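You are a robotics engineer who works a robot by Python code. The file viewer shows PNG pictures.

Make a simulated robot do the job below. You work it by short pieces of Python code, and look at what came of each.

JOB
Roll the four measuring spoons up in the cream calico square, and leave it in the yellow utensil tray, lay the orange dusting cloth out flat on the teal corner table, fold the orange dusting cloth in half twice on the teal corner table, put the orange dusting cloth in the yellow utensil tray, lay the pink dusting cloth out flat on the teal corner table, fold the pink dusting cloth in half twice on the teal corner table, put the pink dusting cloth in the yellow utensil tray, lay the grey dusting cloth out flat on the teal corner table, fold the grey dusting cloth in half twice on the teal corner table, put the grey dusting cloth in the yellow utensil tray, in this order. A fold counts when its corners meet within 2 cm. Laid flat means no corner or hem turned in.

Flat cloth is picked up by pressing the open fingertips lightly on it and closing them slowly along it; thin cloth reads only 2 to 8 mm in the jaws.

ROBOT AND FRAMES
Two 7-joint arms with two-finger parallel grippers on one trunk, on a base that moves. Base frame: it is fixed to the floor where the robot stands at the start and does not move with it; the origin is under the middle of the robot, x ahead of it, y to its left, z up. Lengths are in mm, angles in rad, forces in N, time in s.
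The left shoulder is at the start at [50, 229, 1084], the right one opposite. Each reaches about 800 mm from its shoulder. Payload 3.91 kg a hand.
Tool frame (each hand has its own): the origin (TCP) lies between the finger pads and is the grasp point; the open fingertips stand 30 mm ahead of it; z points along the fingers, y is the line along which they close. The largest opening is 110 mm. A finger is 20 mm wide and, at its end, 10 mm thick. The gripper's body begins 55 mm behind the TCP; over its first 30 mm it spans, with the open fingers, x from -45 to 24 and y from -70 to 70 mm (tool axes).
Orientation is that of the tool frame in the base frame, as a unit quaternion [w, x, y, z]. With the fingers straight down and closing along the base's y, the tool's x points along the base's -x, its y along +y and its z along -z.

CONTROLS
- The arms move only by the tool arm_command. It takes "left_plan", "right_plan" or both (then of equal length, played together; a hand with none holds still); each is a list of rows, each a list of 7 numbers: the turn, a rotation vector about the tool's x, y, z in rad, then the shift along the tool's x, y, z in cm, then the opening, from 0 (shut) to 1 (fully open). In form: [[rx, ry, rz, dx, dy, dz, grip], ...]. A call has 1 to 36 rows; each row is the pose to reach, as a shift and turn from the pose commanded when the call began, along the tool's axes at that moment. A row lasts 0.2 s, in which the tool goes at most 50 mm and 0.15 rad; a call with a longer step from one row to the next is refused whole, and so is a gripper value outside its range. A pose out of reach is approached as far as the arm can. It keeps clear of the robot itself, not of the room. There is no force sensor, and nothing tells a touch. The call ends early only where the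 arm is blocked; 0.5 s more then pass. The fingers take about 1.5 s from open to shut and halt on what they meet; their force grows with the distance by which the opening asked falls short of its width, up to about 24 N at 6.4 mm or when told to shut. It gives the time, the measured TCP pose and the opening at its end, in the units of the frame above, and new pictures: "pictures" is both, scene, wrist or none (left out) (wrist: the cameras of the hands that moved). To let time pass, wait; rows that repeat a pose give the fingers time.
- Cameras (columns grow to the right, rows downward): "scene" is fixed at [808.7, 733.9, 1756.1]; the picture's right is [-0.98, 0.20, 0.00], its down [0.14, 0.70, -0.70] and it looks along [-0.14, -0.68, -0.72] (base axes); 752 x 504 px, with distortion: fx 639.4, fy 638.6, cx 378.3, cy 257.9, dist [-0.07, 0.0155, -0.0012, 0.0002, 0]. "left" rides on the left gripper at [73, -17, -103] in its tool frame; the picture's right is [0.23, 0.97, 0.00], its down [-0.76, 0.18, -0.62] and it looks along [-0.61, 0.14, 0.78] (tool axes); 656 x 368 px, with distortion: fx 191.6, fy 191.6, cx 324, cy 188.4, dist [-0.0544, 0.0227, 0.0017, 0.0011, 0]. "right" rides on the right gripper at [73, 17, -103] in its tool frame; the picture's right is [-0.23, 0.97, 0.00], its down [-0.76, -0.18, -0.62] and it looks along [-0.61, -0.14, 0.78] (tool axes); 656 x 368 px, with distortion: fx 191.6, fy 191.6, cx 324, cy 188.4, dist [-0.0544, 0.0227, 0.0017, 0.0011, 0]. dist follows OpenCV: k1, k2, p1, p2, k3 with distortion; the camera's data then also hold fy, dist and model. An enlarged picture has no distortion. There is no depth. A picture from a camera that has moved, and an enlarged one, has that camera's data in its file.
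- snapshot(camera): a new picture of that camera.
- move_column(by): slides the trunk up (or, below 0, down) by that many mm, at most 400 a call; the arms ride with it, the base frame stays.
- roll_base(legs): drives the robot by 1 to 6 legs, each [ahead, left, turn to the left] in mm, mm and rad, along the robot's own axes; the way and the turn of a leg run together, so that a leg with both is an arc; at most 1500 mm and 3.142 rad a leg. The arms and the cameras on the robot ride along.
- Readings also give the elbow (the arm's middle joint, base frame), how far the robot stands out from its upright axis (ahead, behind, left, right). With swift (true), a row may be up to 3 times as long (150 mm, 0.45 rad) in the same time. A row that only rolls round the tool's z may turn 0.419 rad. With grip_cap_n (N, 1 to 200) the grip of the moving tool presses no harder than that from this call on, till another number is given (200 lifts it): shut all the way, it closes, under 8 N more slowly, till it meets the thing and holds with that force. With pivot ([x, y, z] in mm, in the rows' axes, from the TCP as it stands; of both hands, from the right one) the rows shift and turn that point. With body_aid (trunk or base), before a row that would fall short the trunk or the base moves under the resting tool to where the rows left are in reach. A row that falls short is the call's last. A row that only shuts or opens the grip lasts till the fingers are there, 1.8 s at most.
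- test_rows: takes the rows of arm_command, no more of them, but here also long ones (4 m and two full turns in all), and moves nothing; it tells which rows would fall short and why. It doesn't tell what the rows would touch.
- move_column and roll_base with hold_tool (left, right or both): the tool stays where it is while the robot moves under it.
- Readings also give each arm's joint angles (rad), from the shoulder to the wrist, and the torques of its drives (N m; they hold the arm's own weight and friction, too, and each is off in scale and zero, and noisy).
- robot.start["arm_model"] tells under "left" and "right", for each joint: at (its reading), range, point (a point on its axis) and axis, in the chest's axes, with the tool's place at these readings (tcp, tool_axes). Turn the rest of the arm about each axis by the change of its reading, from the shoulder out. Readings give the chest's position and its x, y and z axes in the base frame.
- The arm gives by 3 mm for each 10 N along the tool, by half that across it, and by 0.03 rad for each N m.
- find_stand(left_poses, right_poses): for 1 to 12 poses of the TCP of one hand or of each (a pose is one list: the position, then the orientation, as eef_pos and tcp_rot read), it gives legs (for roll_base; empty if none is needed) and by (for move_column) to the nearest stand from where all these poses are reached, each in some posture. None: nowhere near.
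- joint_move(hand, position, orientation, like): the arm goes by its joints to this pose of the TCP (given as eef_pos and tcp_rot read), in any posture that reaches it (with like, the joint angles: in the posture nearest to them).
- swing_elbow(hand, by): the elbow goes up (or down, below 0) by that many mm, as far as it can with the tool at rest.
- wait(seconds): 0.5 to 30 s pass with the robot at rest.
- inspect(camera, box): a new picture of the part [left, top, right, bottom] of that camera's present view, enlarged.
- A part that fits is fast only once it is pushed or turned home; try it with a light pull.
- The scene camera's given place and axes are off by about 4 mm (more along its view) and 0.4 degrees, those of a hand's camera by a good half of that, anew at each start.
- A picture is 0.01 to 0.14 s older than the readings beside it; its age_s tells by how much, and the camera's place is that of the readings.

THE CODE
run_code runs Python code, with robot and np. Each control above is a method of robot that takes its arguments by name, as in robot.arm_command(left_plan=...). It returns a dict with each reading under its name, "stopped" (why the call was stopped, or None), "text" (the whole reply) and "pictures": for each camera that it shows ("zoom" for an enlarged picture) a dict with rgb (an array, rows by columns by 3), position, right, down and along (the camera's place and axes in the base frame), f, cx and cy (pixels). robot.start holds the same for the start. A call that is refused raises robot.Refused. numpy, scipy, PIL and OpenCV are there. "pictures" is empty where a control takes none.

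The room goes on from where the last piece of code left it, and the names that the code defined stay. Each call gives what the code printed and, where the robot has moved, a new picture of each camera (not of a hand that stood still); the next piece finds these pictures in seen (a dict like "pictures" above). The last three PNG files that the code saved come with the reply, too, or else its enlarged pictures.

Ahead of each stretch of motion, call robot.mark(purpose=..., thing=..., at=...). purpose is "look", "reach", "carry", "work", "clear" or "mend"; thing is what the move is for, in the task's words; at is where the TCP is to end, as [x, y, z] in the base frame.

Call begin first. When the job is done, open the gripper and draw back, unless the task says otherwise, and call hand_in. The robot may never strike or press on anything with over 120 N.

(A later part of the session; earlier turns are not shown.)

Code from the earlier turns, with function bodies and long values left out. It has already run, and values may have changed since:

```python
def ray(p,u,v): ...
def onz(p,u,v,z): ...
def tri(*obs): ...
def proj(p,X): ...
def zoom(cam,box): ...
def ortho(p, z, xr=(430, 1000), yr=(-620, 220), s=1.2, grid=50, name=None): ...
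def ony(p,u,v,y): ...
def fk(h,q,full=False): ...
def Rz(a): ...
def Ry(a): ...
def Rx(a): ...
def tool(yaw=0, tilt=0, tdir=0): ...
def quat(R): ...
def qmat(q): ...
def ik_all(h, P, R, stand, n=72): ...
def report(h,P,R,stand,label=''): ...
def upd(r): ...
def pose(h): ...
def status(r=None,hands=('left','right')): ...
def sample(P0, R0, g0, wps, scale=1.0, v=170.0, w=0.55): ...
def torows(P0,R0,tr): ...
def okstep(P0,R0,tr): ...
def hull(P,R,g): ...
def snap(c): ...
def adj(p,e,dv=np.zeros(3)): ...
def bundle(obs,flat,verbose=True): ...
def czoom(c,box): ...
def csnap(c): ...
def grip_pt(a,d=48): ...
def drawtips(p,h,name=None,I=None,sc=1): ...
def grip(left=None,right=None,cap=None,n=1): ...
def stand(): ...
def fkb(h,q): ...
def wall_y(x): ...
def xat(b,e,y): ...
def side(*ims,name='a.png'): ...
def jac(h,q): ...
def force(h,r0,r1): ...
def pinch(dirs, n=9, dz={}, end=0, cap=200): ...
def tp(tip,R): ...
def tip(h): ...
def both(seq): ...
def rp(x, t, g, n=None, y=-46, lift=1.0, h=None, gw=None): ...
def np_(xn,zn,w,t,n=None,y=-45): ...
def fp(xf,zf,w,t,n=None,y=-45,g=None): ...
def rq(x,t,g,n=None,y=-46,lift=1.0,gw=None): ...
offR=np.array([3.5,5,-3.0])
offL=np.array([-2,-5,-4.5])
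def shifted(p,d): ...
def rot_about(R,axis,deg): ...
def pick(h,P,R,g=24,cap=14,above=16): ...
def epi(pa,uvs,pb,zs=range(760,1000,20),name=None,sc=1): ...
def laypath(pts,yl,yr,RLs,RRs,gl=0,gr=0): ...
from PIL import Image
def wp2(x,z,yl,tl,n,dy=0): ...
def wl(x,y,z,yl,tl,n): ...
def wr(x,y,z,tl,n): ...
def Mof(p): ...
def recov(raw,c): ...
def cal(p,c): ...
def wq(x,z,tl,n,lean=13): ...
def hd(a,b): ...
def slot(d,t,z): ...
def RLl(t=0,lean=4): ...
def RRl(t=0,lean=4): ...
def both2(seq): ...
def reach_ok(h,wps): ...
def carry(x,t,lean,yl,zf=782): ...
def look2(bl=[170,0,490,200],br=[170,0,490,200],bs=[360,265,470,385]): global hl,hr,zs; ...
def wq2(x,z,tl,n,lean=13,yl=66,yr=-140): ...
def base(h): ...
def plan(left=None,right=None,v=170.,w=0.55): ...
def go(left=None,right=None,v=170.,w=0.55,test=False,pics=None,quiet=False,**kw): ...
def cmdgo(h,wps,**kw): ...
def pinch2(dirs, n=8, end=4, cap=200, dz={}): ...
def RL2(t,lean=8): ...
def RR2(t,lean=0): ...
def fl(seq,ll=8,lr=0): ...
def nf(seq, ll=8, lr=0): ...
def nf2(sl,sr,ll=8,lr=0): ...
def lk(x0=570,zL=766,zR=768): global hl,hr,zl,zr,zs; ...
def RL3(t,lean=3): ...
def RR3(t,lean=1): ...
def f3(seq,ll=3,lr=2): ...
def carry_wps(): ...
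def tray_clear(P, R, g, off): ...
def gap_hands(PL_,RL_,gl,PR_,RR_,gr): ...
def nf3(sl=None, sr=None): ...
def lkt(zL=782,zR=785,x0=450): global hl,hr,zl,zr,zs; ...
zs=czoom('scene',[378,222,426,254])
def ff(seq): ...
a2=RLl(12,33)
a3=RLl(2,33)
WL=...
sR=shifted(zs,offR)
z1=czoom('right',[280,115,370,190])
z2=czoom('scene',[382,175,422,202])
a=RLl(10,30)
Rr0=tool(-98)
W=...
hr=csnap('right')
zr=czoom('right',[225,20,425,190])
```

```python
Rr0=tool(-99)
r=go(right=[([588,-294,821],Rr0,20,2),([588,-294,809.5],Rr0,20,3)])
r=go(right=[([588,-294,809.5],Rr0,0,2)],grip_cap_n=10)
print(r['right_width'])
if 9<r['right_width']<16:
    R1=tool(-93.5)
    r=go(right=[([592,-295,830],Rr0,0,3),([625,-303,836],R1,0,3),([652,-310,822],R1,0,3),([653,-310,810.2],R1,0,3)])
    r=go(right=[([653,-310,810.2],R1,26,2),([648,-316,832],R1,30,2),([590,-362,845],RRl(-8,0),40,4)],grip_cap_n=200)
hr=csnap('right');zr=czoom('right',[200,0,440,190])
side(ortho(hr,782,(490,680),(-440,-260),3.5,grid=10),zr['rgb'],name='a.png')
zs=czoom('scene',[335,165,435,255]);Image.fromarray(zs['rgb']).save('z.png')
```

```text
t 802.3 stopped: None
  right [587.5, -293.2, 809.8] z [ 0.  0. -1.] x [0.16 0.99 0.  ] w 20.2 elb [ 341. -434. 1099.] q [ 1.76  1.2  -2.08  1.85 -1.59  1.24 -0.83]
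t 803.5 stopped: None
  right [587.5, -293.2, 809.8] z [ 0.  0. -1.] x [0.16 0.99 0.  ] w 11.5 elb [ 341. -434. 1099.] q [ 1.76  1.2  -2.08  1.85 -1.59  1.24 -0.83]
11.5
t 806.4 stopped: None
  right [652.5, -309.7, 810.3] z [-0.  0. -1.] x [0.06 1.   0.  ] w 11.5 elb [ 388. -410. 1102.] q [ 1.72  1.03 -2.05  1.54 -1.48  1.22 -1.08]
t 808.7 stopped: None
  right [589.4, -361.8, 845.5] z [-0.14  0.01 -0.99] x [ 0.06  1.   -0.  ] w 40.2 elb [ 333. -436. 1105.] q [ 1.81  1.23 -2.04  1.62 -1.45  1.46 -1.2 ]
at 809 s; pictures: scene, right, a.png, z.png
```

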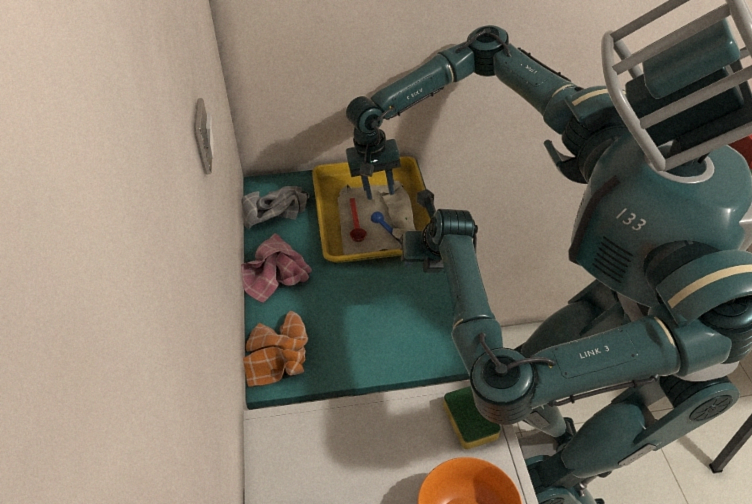

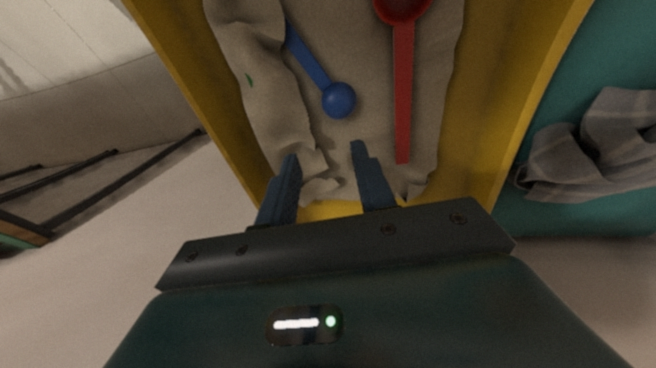

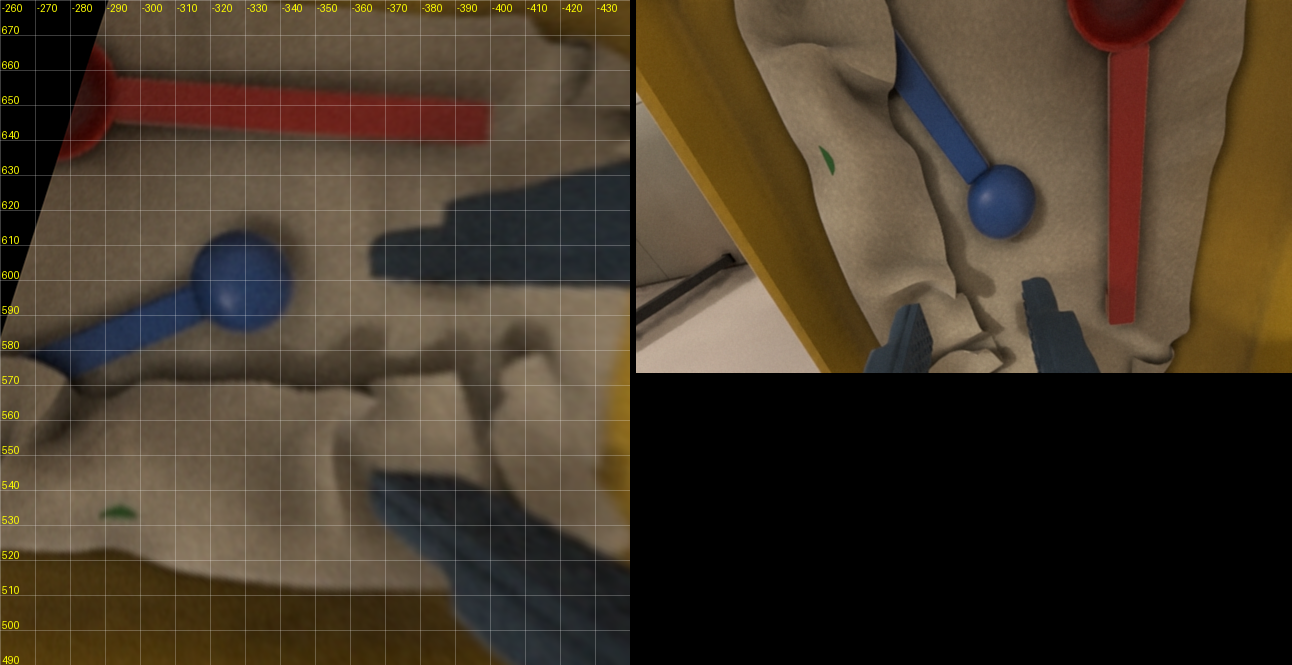

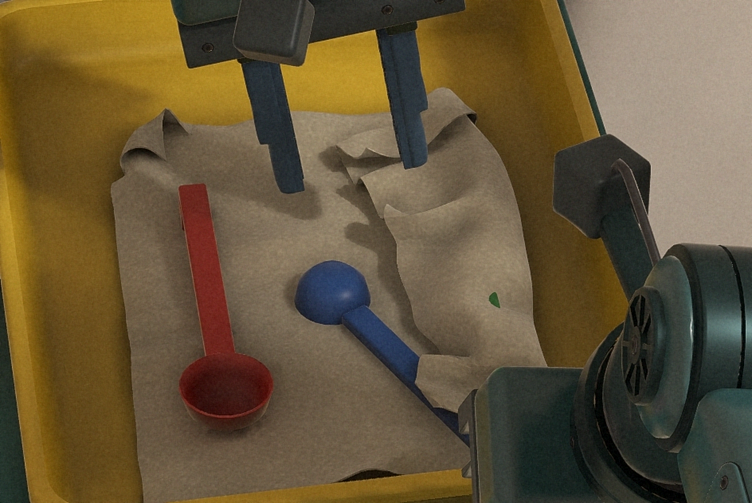

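```python
sR=shifted(zs,offR)
print('pleat',tri((zr,319,298),(sR,387,205)))
print('pleat low',tri((zr,324,292),(sR,384,217)))
print('pt2',tri((zr,347,334),(sR,362,178)))
print('corner',tri((zr,366,365),(sR,337,147)))
print('green',tri((zr,192,160),(sR,494,300)))
print('dome',tri((zr,366,201),(sR,333,292)))
print('lobe',tri((zr,258,92),(sR,422,356)))
```

```text
pleat (array([ 565.53858945, -368.71789158,  780.44749817]), [0.0, 0.0])
pleat low (array([ 566.77036281, -369.29741124,  773.49097556]), [0.2, 0.2])
pt2 (array([ 569.85172552, -400.82980656,  769.03710426]), [0.5, 0.5])
corner (array([ 574.2259599 , -430.22075677,  763.25571004]), [0.0, 0.0])
green (array([ 537.49032429, -293.83655163,  788.38182262]), [0.2, 0.2])
dome (array([ 597.72747963, -331.22034599,  770.34068588]), [1.4, 1.4])
lobe (array([ 569.55433483, -281.10382728,  775.40666229]), [0.5, 0.5])
at 809 s; pictures: none, as the robot has not moved
```

```python
robot.mark(purpose='mend',thing='cream calico square',at=[550,-372,822])
W=ff([((584,-371,795),-10,0,74,3),((581,-372,772),-10,0,74,3),((565,-372,772),-10,0,64,3),((559,-372,781),-10,0,54,2),((553,-372,790),-10,0,32,3)])
if go(**W,test=True): r=go(**W)
zr=czoom('right',[250,60,410,190]);zs=czoom('scene',[365,175,425,225]);side(zr['rgb'],zs['rgb'],name='b.png')
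```

```text
right rows 14 min tip z 770 body z 849 max x 669 y -422..-271
every row is in reach
t 812.0 stopped: None
  right [541.7, -371.1, 822.9] z [-0.18  0.02 -0.98] x [0.06 1.   0.  ] w 32.2 elb [ 296. -448. 1093.] q [ 1.76  1.36 -2.04  1.74 -1.5   1.46 -1.2 ]
at 812 s; pictures: scene, right, b.png
```

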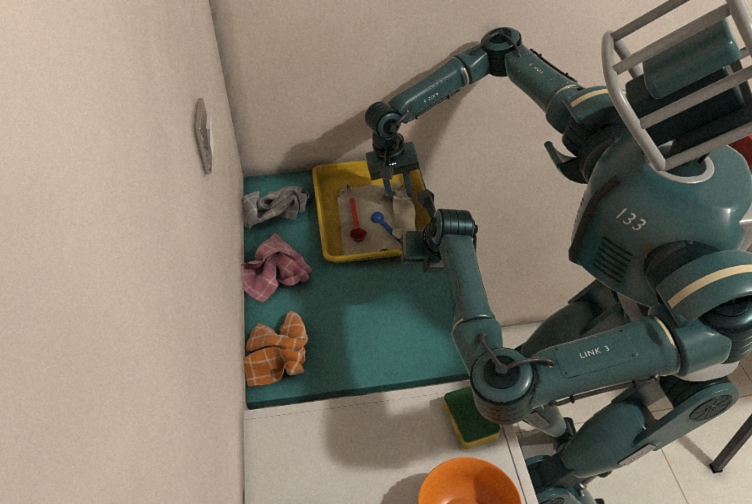

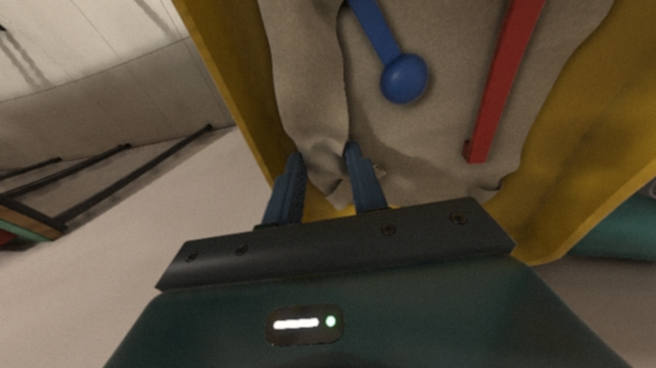

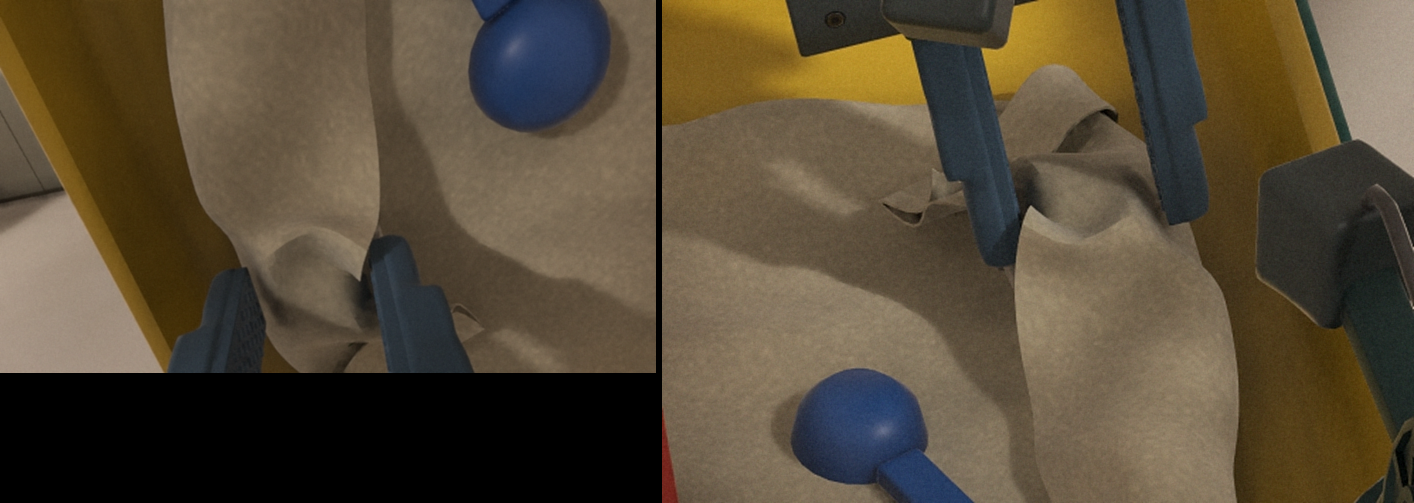

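```python
r=go(**ff([((550,-370,791),-8,0,6,3)]),grip_cap_n=200)
r=go(**ff([((548,-370,792),-8,0,0,2)]),grip_cap_n=5)
print(r['right_width'])
if 1<r['right_width']<8:
    r=go(**ff([((535,-366,808),-6,0,0,3),((510,-363,820),-3,0,0,4)]))
hr=csnap('right');zr=czoom('right',[220,0,460,190])
side(ortho(hr,778,(460,650),(-440,-260),3.5,grid=10),zr['rgb'],name='a.png')
zs=czoom('scene',[355,165,455,255]);Image.fromarray(zs['rgb']).save('z.png')
```

```text
t 813.0 stopped: None
  right [550.9, -368.9, 821.4] z [-0.14  0.01 -0.99] x [ 0.06  1.   -0.  ] w 6.0 elb [ 300. -447. 1096.] q [ 1.81  1.34 -2.09  1.74 -1.51  1.41 -1.18]
t 813.8 stopped: None
  right [552.1, -368.9, 821.2] z [-0.14  0.01 -0.99] x [ 0.06  1.   -0.  ] w 6.0 elb [ 301. -447. 1096.] q [ 1.81  1.34 -2.09  1.73 -1.51  1.41 -1.18]
6.0
t 815.5 stopped: None
  right [511.2, -362.8, 850.0] z [-0.05  0.   -1.  ] x [ 0.06  1.   -0.  ] w 5.8 elb [ 239. -456. 1084.] q [ 1.88  1.55 -2.03  1.97 -1.6   1.48 -1.13]
at 816 s; pictures: scene, right, a.png, z.png
```

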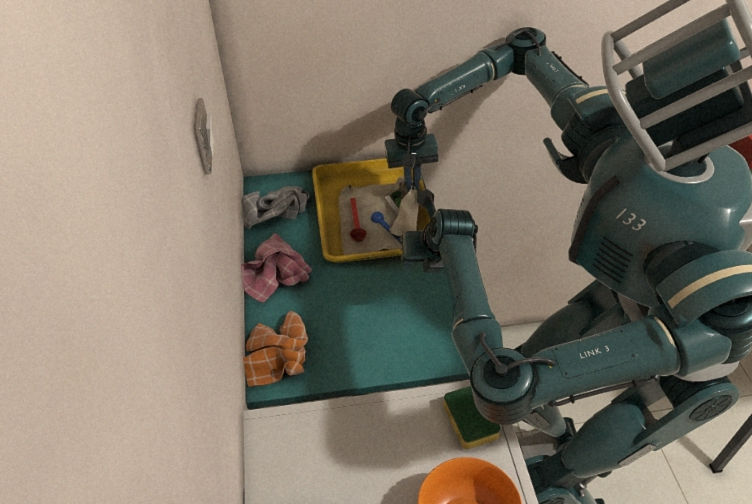

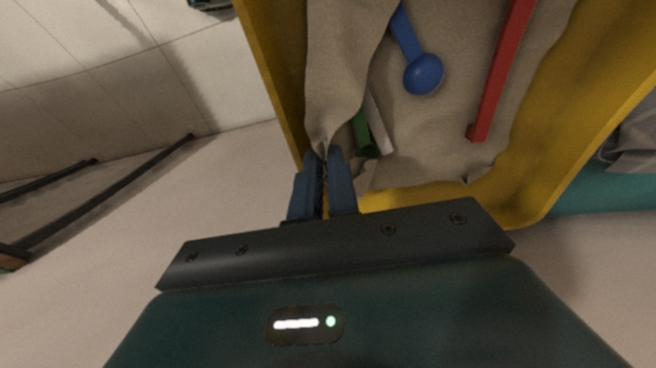

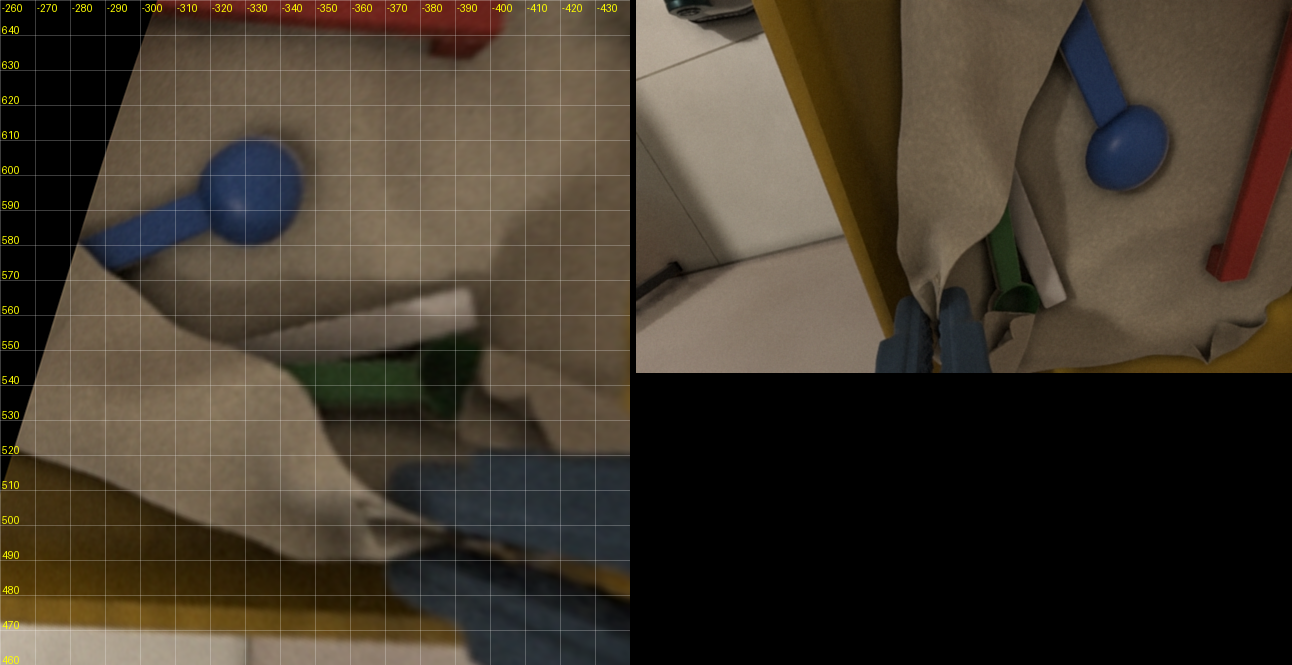

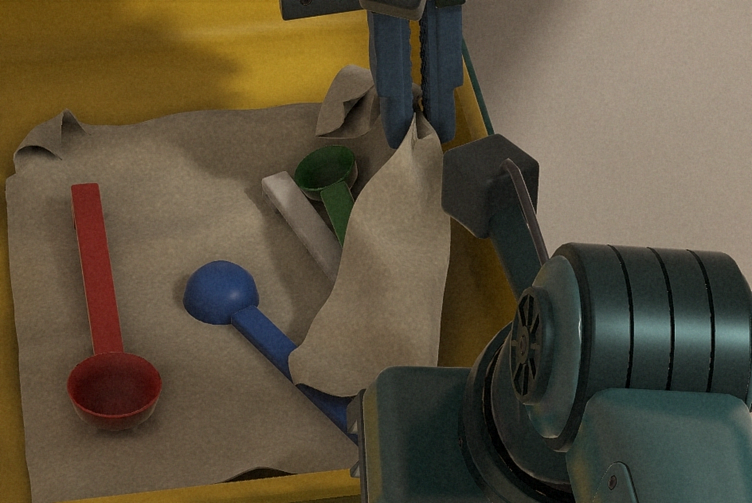

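```python
a=RLl(0,36)
robot.mark(purpose='reach',thing='cream calico square',at=[555,-240,812])
W=dict(left=[(tp([562,-200,835],RLl(5,33)),RLl(5,33),44,4),(tp([562,-250,812],a),a,56,3)])
print(gap_hands(W['left'][-1][0],a,56,*pose('right'),6))
if go(**W,test=True): r=go(**W)
hl=csnap('left');zl=czoom('left',[260,40,440,190])
side(ortho(hl,782,(490,620),(-340,-210),4,grid=10),zl['rgb'],name='a.png')
zs=czoom('scene',[378,215,428,255]);Image.fromarray(zs['rgb']).save('z.png')
```

```text
(16.9, array([ 557., -256.,  965.]), array([ 561., -271.,  958.]))
left rows 7 min tip z 806 body z 854 max x 639 y -260..-0
every row is in reach
t 817.4 stopped: None
  left [561.0, -231.7, 835.9] z [-0.04 -0.59 -0.81] x [-0.05 -0.81  0.59] w 55.9 elb [506. 174. 989.] q [ 1.22 -0.36 -1.47  1.05 -1.82  0.99 -0.25]
at 817 s; pictures: scene, left, a.png, z.png
```

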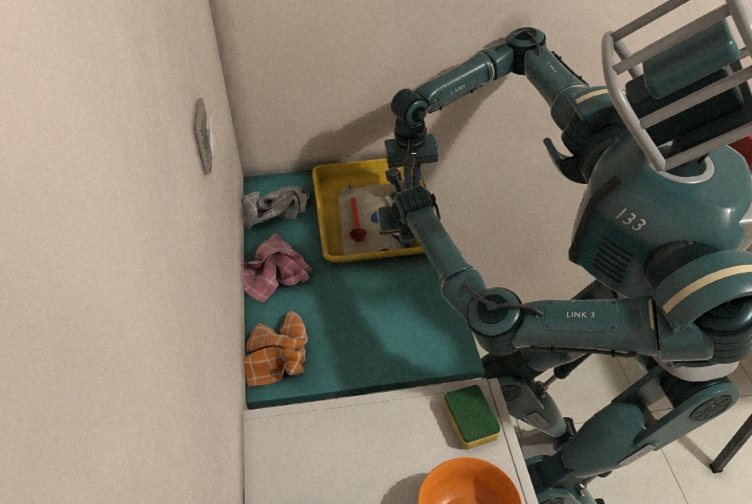

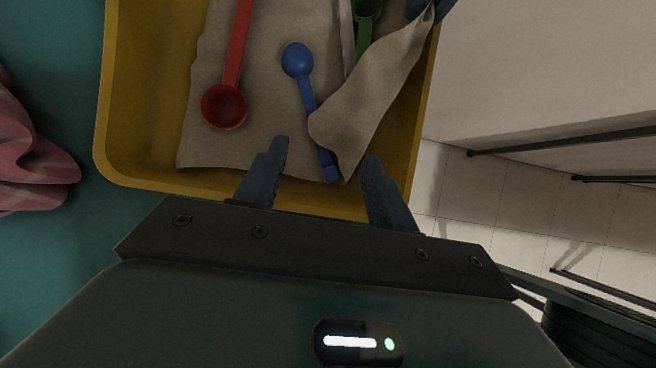

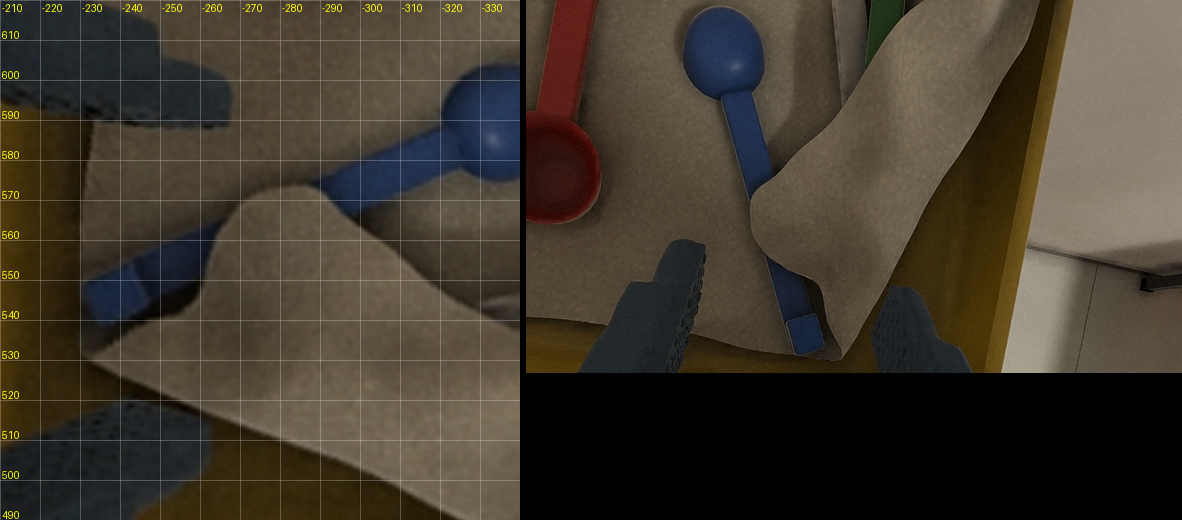

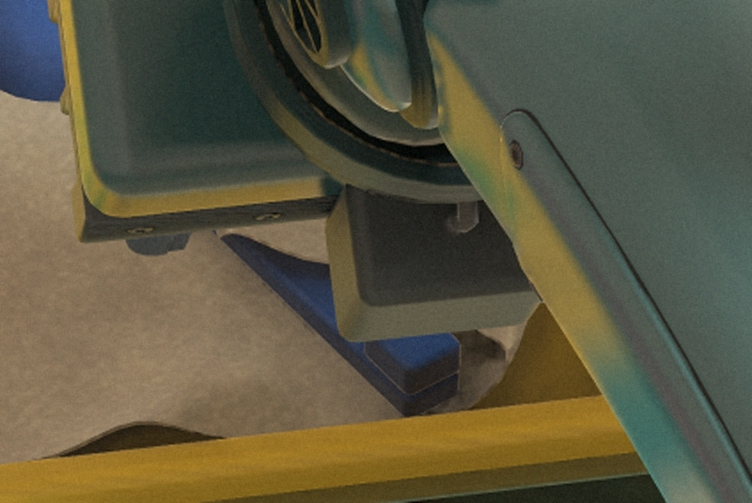

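```python
robot.mark(purpose='mend',thing='cream calico square',at=[478,-356,862])
W=ff([((492,-358,829),0,0,0,3),((476,-352,832),2,0,0,3)])
if go(**W,test=True): r=go(**W)
hl=csnap('left');zl=czoom('left',[260,0,480,190])
side(ortho(hl,782,(460,620),(-370,-210),3.5,grid=10),zl['rgb'],name='a.png')
zr=czoom('right',[250,0,490,190]);Image.fromarray(zr['rgb']).save('b.png')
```

```text
right rows 6 min tip z 822 body z 905 max x 583 y -411..-258
every row is in reach
t 818.8 stopped: None
  right [474.9, -351.3, 862.6] z [ 0.03  0.   -1.  ] x [0.06 1.   0.  ] w 5.8 elb [ 187. -454. 1068.] q [ 1.89  1.73 -1.98  2.17 -1.67  1.5  -1.1 ]
at 819 s; pictures: scene, right, a.png, b.png
```

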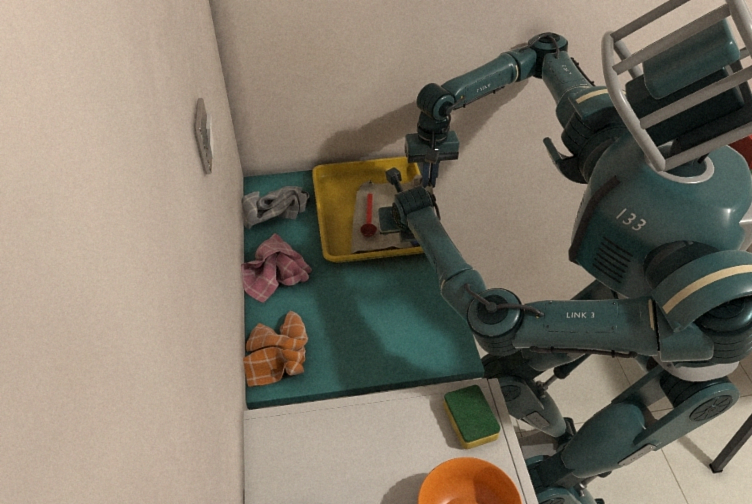

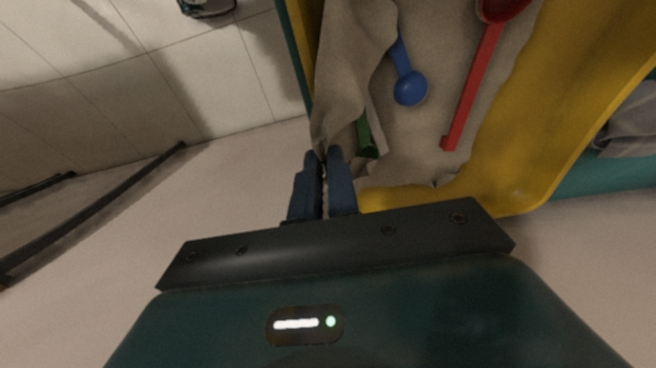

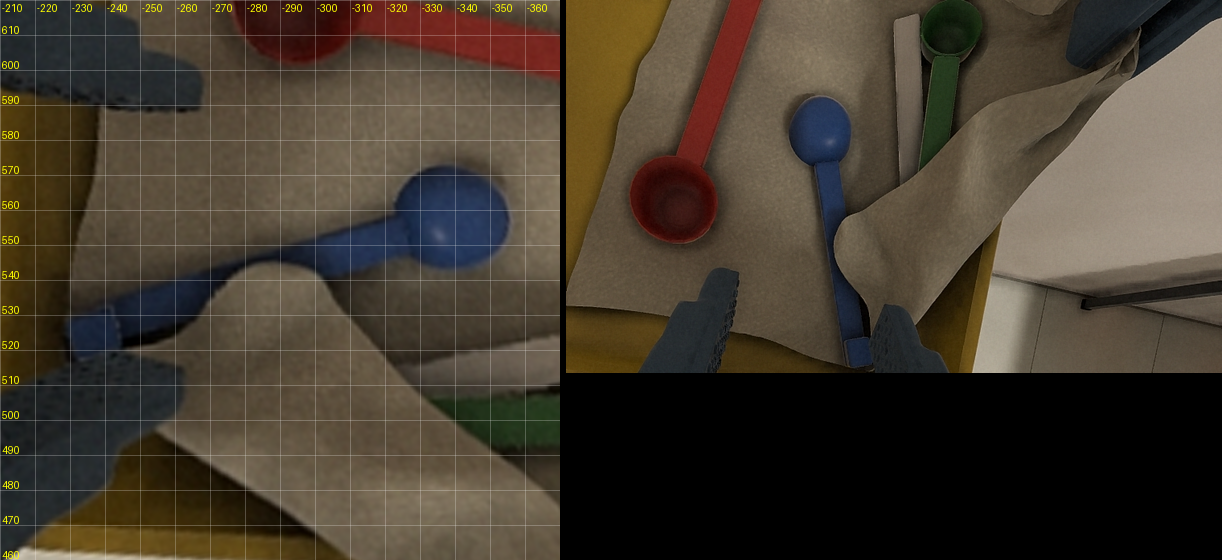

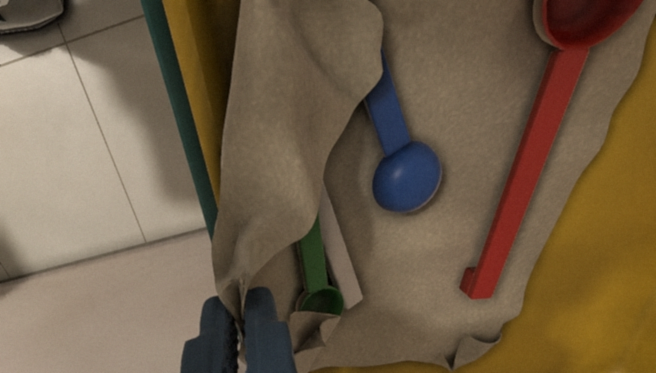

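```python
zr=czoom('right',[330,0,440,62]);zl=czoom('left',[310,90,420,185]);side(zl['rgb'],zr['rgb'],name='b.png')
zs=czoom('scene',[385,215,440,255]);Image.fromarray(zs['rgb']).save('z.png')
```

```text
at 819 s; pictures: b.png, z.png
```

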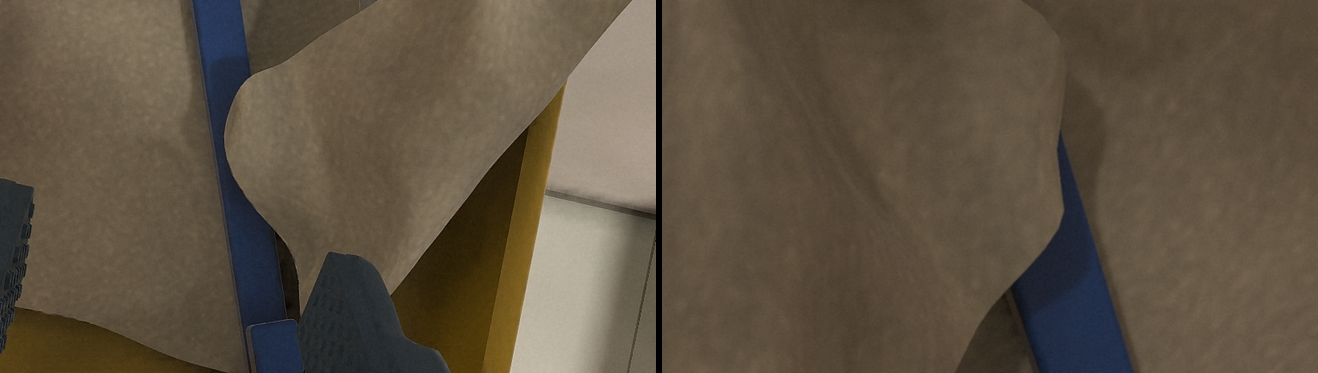

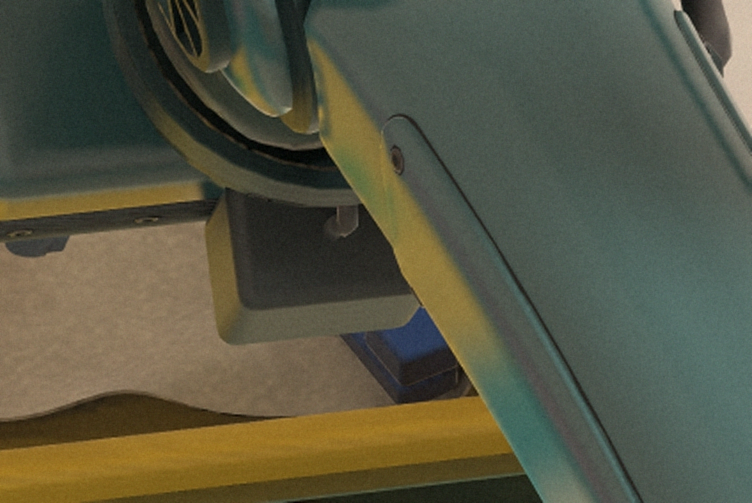

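```python
for off in ([5.5,10,1.5],[9,10,1.5]):
    zrL=shifted(zr,-np.array(off))
    print(off,'tip',tri((zl,250,78),(zrL,401,215)),'mid',tri((zl,232,175),(zrL,398,40)))
    print(' blue edges',onz(zl,203,60,770).round(),onz(zrL,455,330,770).round())
print([onz(zl,u,v,z).round() for u,v in((250,78),(225,140),(255,205),(298,270)) for z in(775,785)])
```

```text
[5.5, 10, 1.5] tip (array([ 542.27731335, -298.57872942,  790.71288578]), [1.4, 1.4]) mid (array([ 543.51268996, -279.85146049,  784.74591166]), [3.9, 3.9])
 blue edges [ 550. -308.  770.] [ 557. -317.  770.]
[9, 10, 1.5] tip (array([ 540.86136338, -299.66677602,  785.87015389]), [0.5, 0.5]) mid (array([ 542.11828873, -280.44111251,  779.59906376]), [3.1, 3.1])
 blue edges [ 550. -308.  770.] [ 553. -317.  770.]
[array([ 538., -304.,  775.]), array([ 540., -300.,  785.]), array([ 543., -287.,  775.]), array([ 545., -284.,  785.]), array([ 533., -272.,  775.]), array([ 535., -270.,  785.]), array([ 519., -258.,  775.]), array([ 523., -256.,  785.])]
at 819 s; pictures: none, as the robot has not moved
```

```python
def ffl(seq):
    o=[]
    for p,t,l,g,n in seq:
        R=RLl(t,l);o.append((tp(p,R)-R[:,1]*np.sign(R[0,1])*g/2,R,g,n))
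    return dict(left=o)
W=ffl([((560,-268,795),-4,42,44,3),((554,-274,780.5),-4,43,40,3),((531,-274,780.5),-4,43,24,4),((525,-270,787),-4,43,17,2)])
print([gap_hands(w[0],w[1],w[2],*pose('right'),6)[0] for w in W['left']],[tray_clear(w[0],w[1],w[2],offL+[-4,-5,0]) for w in W['left']])
robot.mark(purpose='reach',thing='cream calico square',at=[518,-250,809])
if go(**W,test=True): r=go(**W)
zl=czoom('left',[260,70,400,185]);zr=czoom('right',[280,0,460,130]);side(zl['rgb'],zr['rgb'],name='b.png')
```

```text
[27.9, 28.3, 16.1, 15.1] [(22.1, array([ 576., -251.,  792.])), (7.5, array([ 570., -257.,  778.])), (7.5, array([ 547., -257.,  778.])), (14.0, array([ 541., -253.,  784.]))]
left rows 12 min tip z 773 body z 808 max x 635 y -282..-117
every row is in reach
t 821.9 stopped: None
  left [517.5, -248.4, 809.1] z [-0.09 -0.68 -0.73] x [ 0.   -0.73  0.68] w 16.6 elb [493. 178. 955.] q [ 1.09 -0.34 -1.5   1.12 -1.87  0.84 -0.19]
at 822 s; pictures: scene, left, b.png
```

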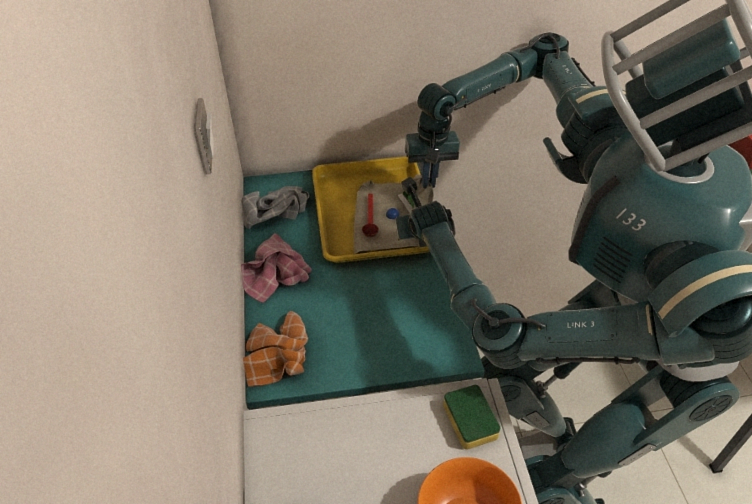

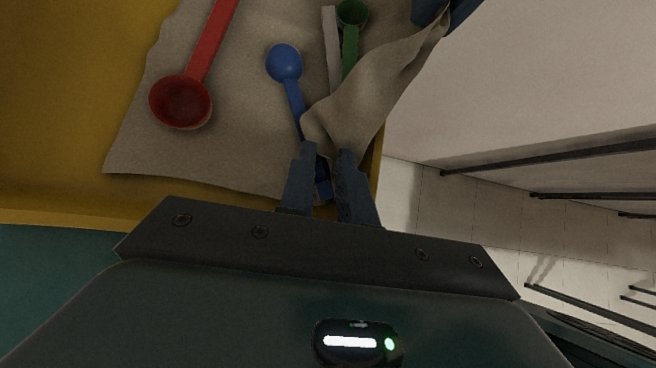

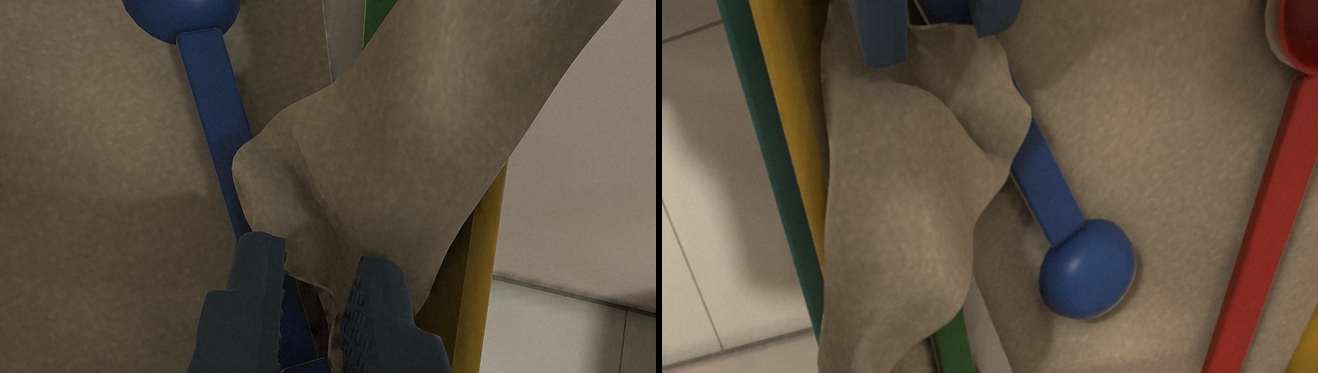

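```python
a=RLl(5,33);b=RRl(2,0);b2=RRl(-10,0)
robot.mark(purpose='mend',thing='cream calico square',at=[530,-288,842])
WL=[(tp([515,-240,815],RLl(-4,43)),RLl(-4,43),20,2),(tp([520,-170,850],a),a,24,3),(tp([530,-70,860],a),a,24,4)]
WR=[(tp([463,-358,822],b),b,0,3),(tp([452,-362,806],b),b,0,3)]
r=go(left=WL,right=WR)
r=go(right=[(tp([452,-362,806],b),b,22,2),(tp([452,-360,835],b),b,28,2),(tp([495,-320,842],b2),b2,40,3),(tp([528,-290,818],b2),b2,50,3)],grip_cap_n=200)
hr=csnap('right');zr=czoom('right',[200,20,440,190])
side(ortho(hr,782,(450,610),(-370,-200),3.5,grid=10),zr['rgb'],name='a.png')
zs=czoom('scene',[355,165,455,255]);Image.fromarray(zs['rgb']).save('z.png')
```

```text
t 824.4 stopped: None
  left [528.1, -53.4, 885.1] z [ 0.03 -0.55 -0.83] x [-0.1  -0.83  0.54] w 24.6 elb [ 542.  348. 1004.] q [ 1.3   0.22 -1.44  1.92 -1.92  1.15  0.06]
  right [450.4, -361.5, 836.1] z [ 0.04 -0.   -1.  ] x [0.06 1.   0.  ] w 5.8 elb [ 157. -447. 1055.] q [ 1.9   1.83 -2.06  2.2  -1.75  1.45 -1.15]
t 827.3 stopped: None
  right [532.9, -289.7, 847.2] z [-0.17  0.02 -0.98] x [0.06 1.   0.  ] w 49.9 elb [ 315. -442. 1104.] q [ 1.84  1.29 -2.05  1.96 -1.48  1.47 -0.92]
at 827 s; pictures: scene, right, left, a.png, z.png
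```

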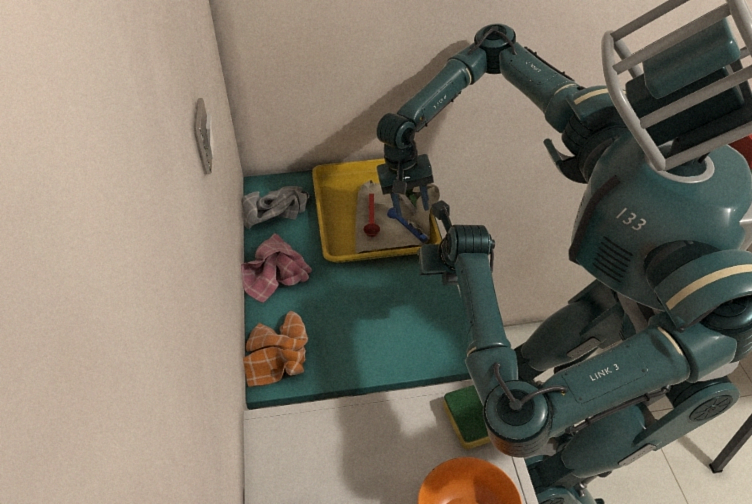

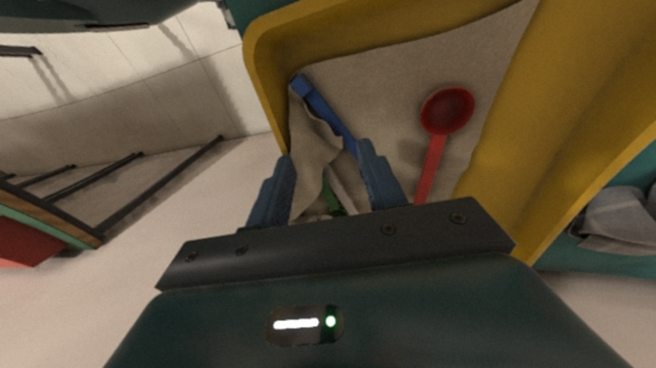

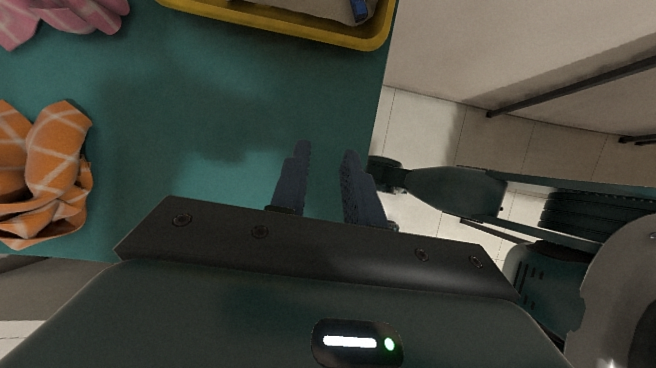

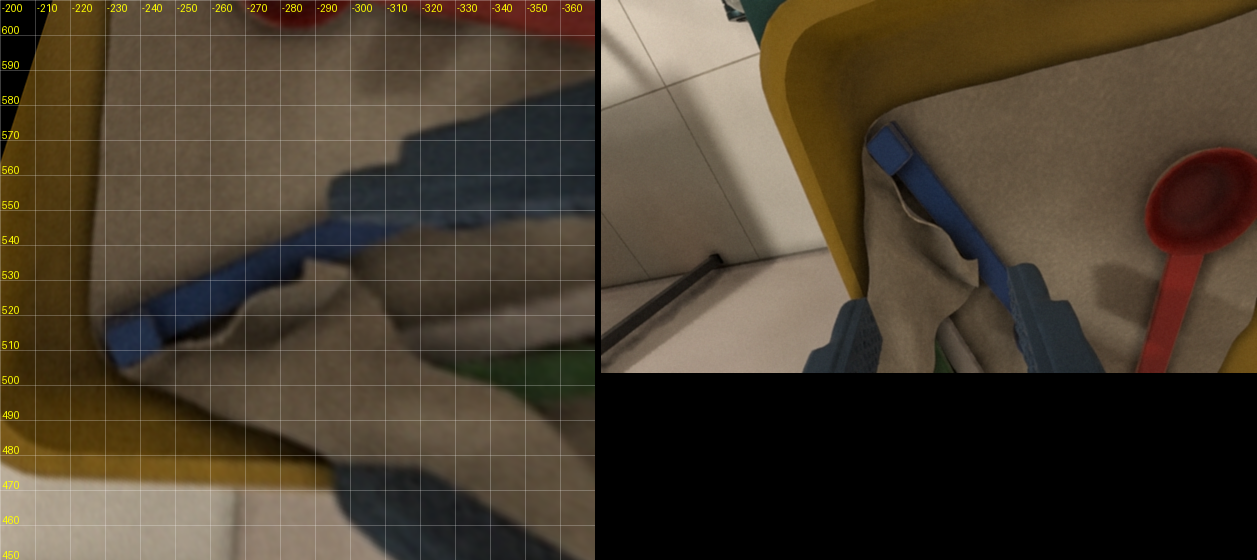

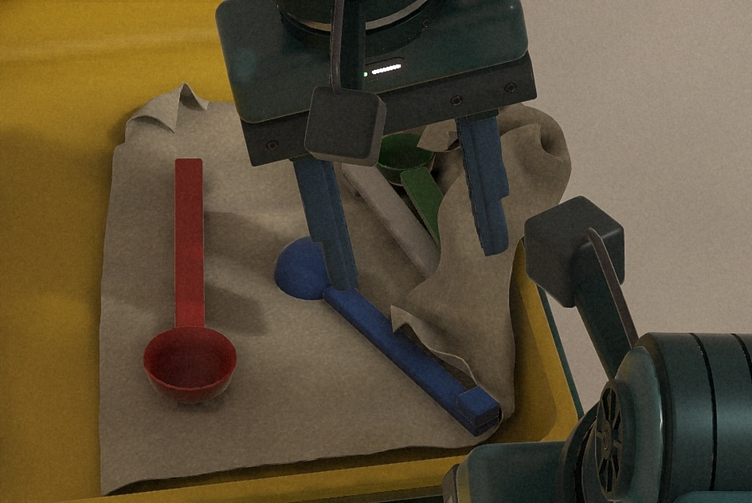

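```python
sR=shifted(zs,offR)
p1=tri((zr,377,260),(sR,393,330));p2=tri((zr,377,287),(sR,392,306));p3=tri((zr,335,226),(sR,432,350));print(p1,p2,p3)
pb=tri((zr,290,150),(sR,480,400));print('blue foot top',pb)
```

```text
(array([ 533.6343582 , -292.87744595,  771.76722685]), [0.8, 0.8]) (array([ 530.82622412, -305.88818856,  772.8322328 ]), [0.6, 0.6]) (array([ 522.01213094, -271.16721213,  778.52284187]), [0.2, 0.2])
blue foot top (array([ 511.83900131, -238.94717982,  778.22187875]), [1.2, 1.2])
at 827 s; pictures: none, as the robot has not moved
```

```python
W=ff([((547,-276,795),-18,0,42,3),((543,-276,776.3),-18,0,42,3),((523,-275,776.5),-16,0,26,4),((517,-274,783),-12,0,18,2)])
if go(**W,test=True): r=go(**W)
zr=czoom('right',[260,70,400,185]);zs=czoom('scene',[385,205,445,255]);side(zr['rgb'],zs['rgb'],name='b.png')
```

```text
right rows 12 min tip z 773 body z 841 max x 644 y -336..-181
every row is in reach
t 830.2 stopped: None
  right [514.0, -273.3, 814.6] z [-0.21  0.01 -0.98] x [0.06 1.   0.  ] w 16.6 elb [ 321. -441. 1096.] q [ 1.75  1.27 -2.07  2.   -1.52  1.41 -0.86]
at 830 s; pictures: scene, right, b.png
```

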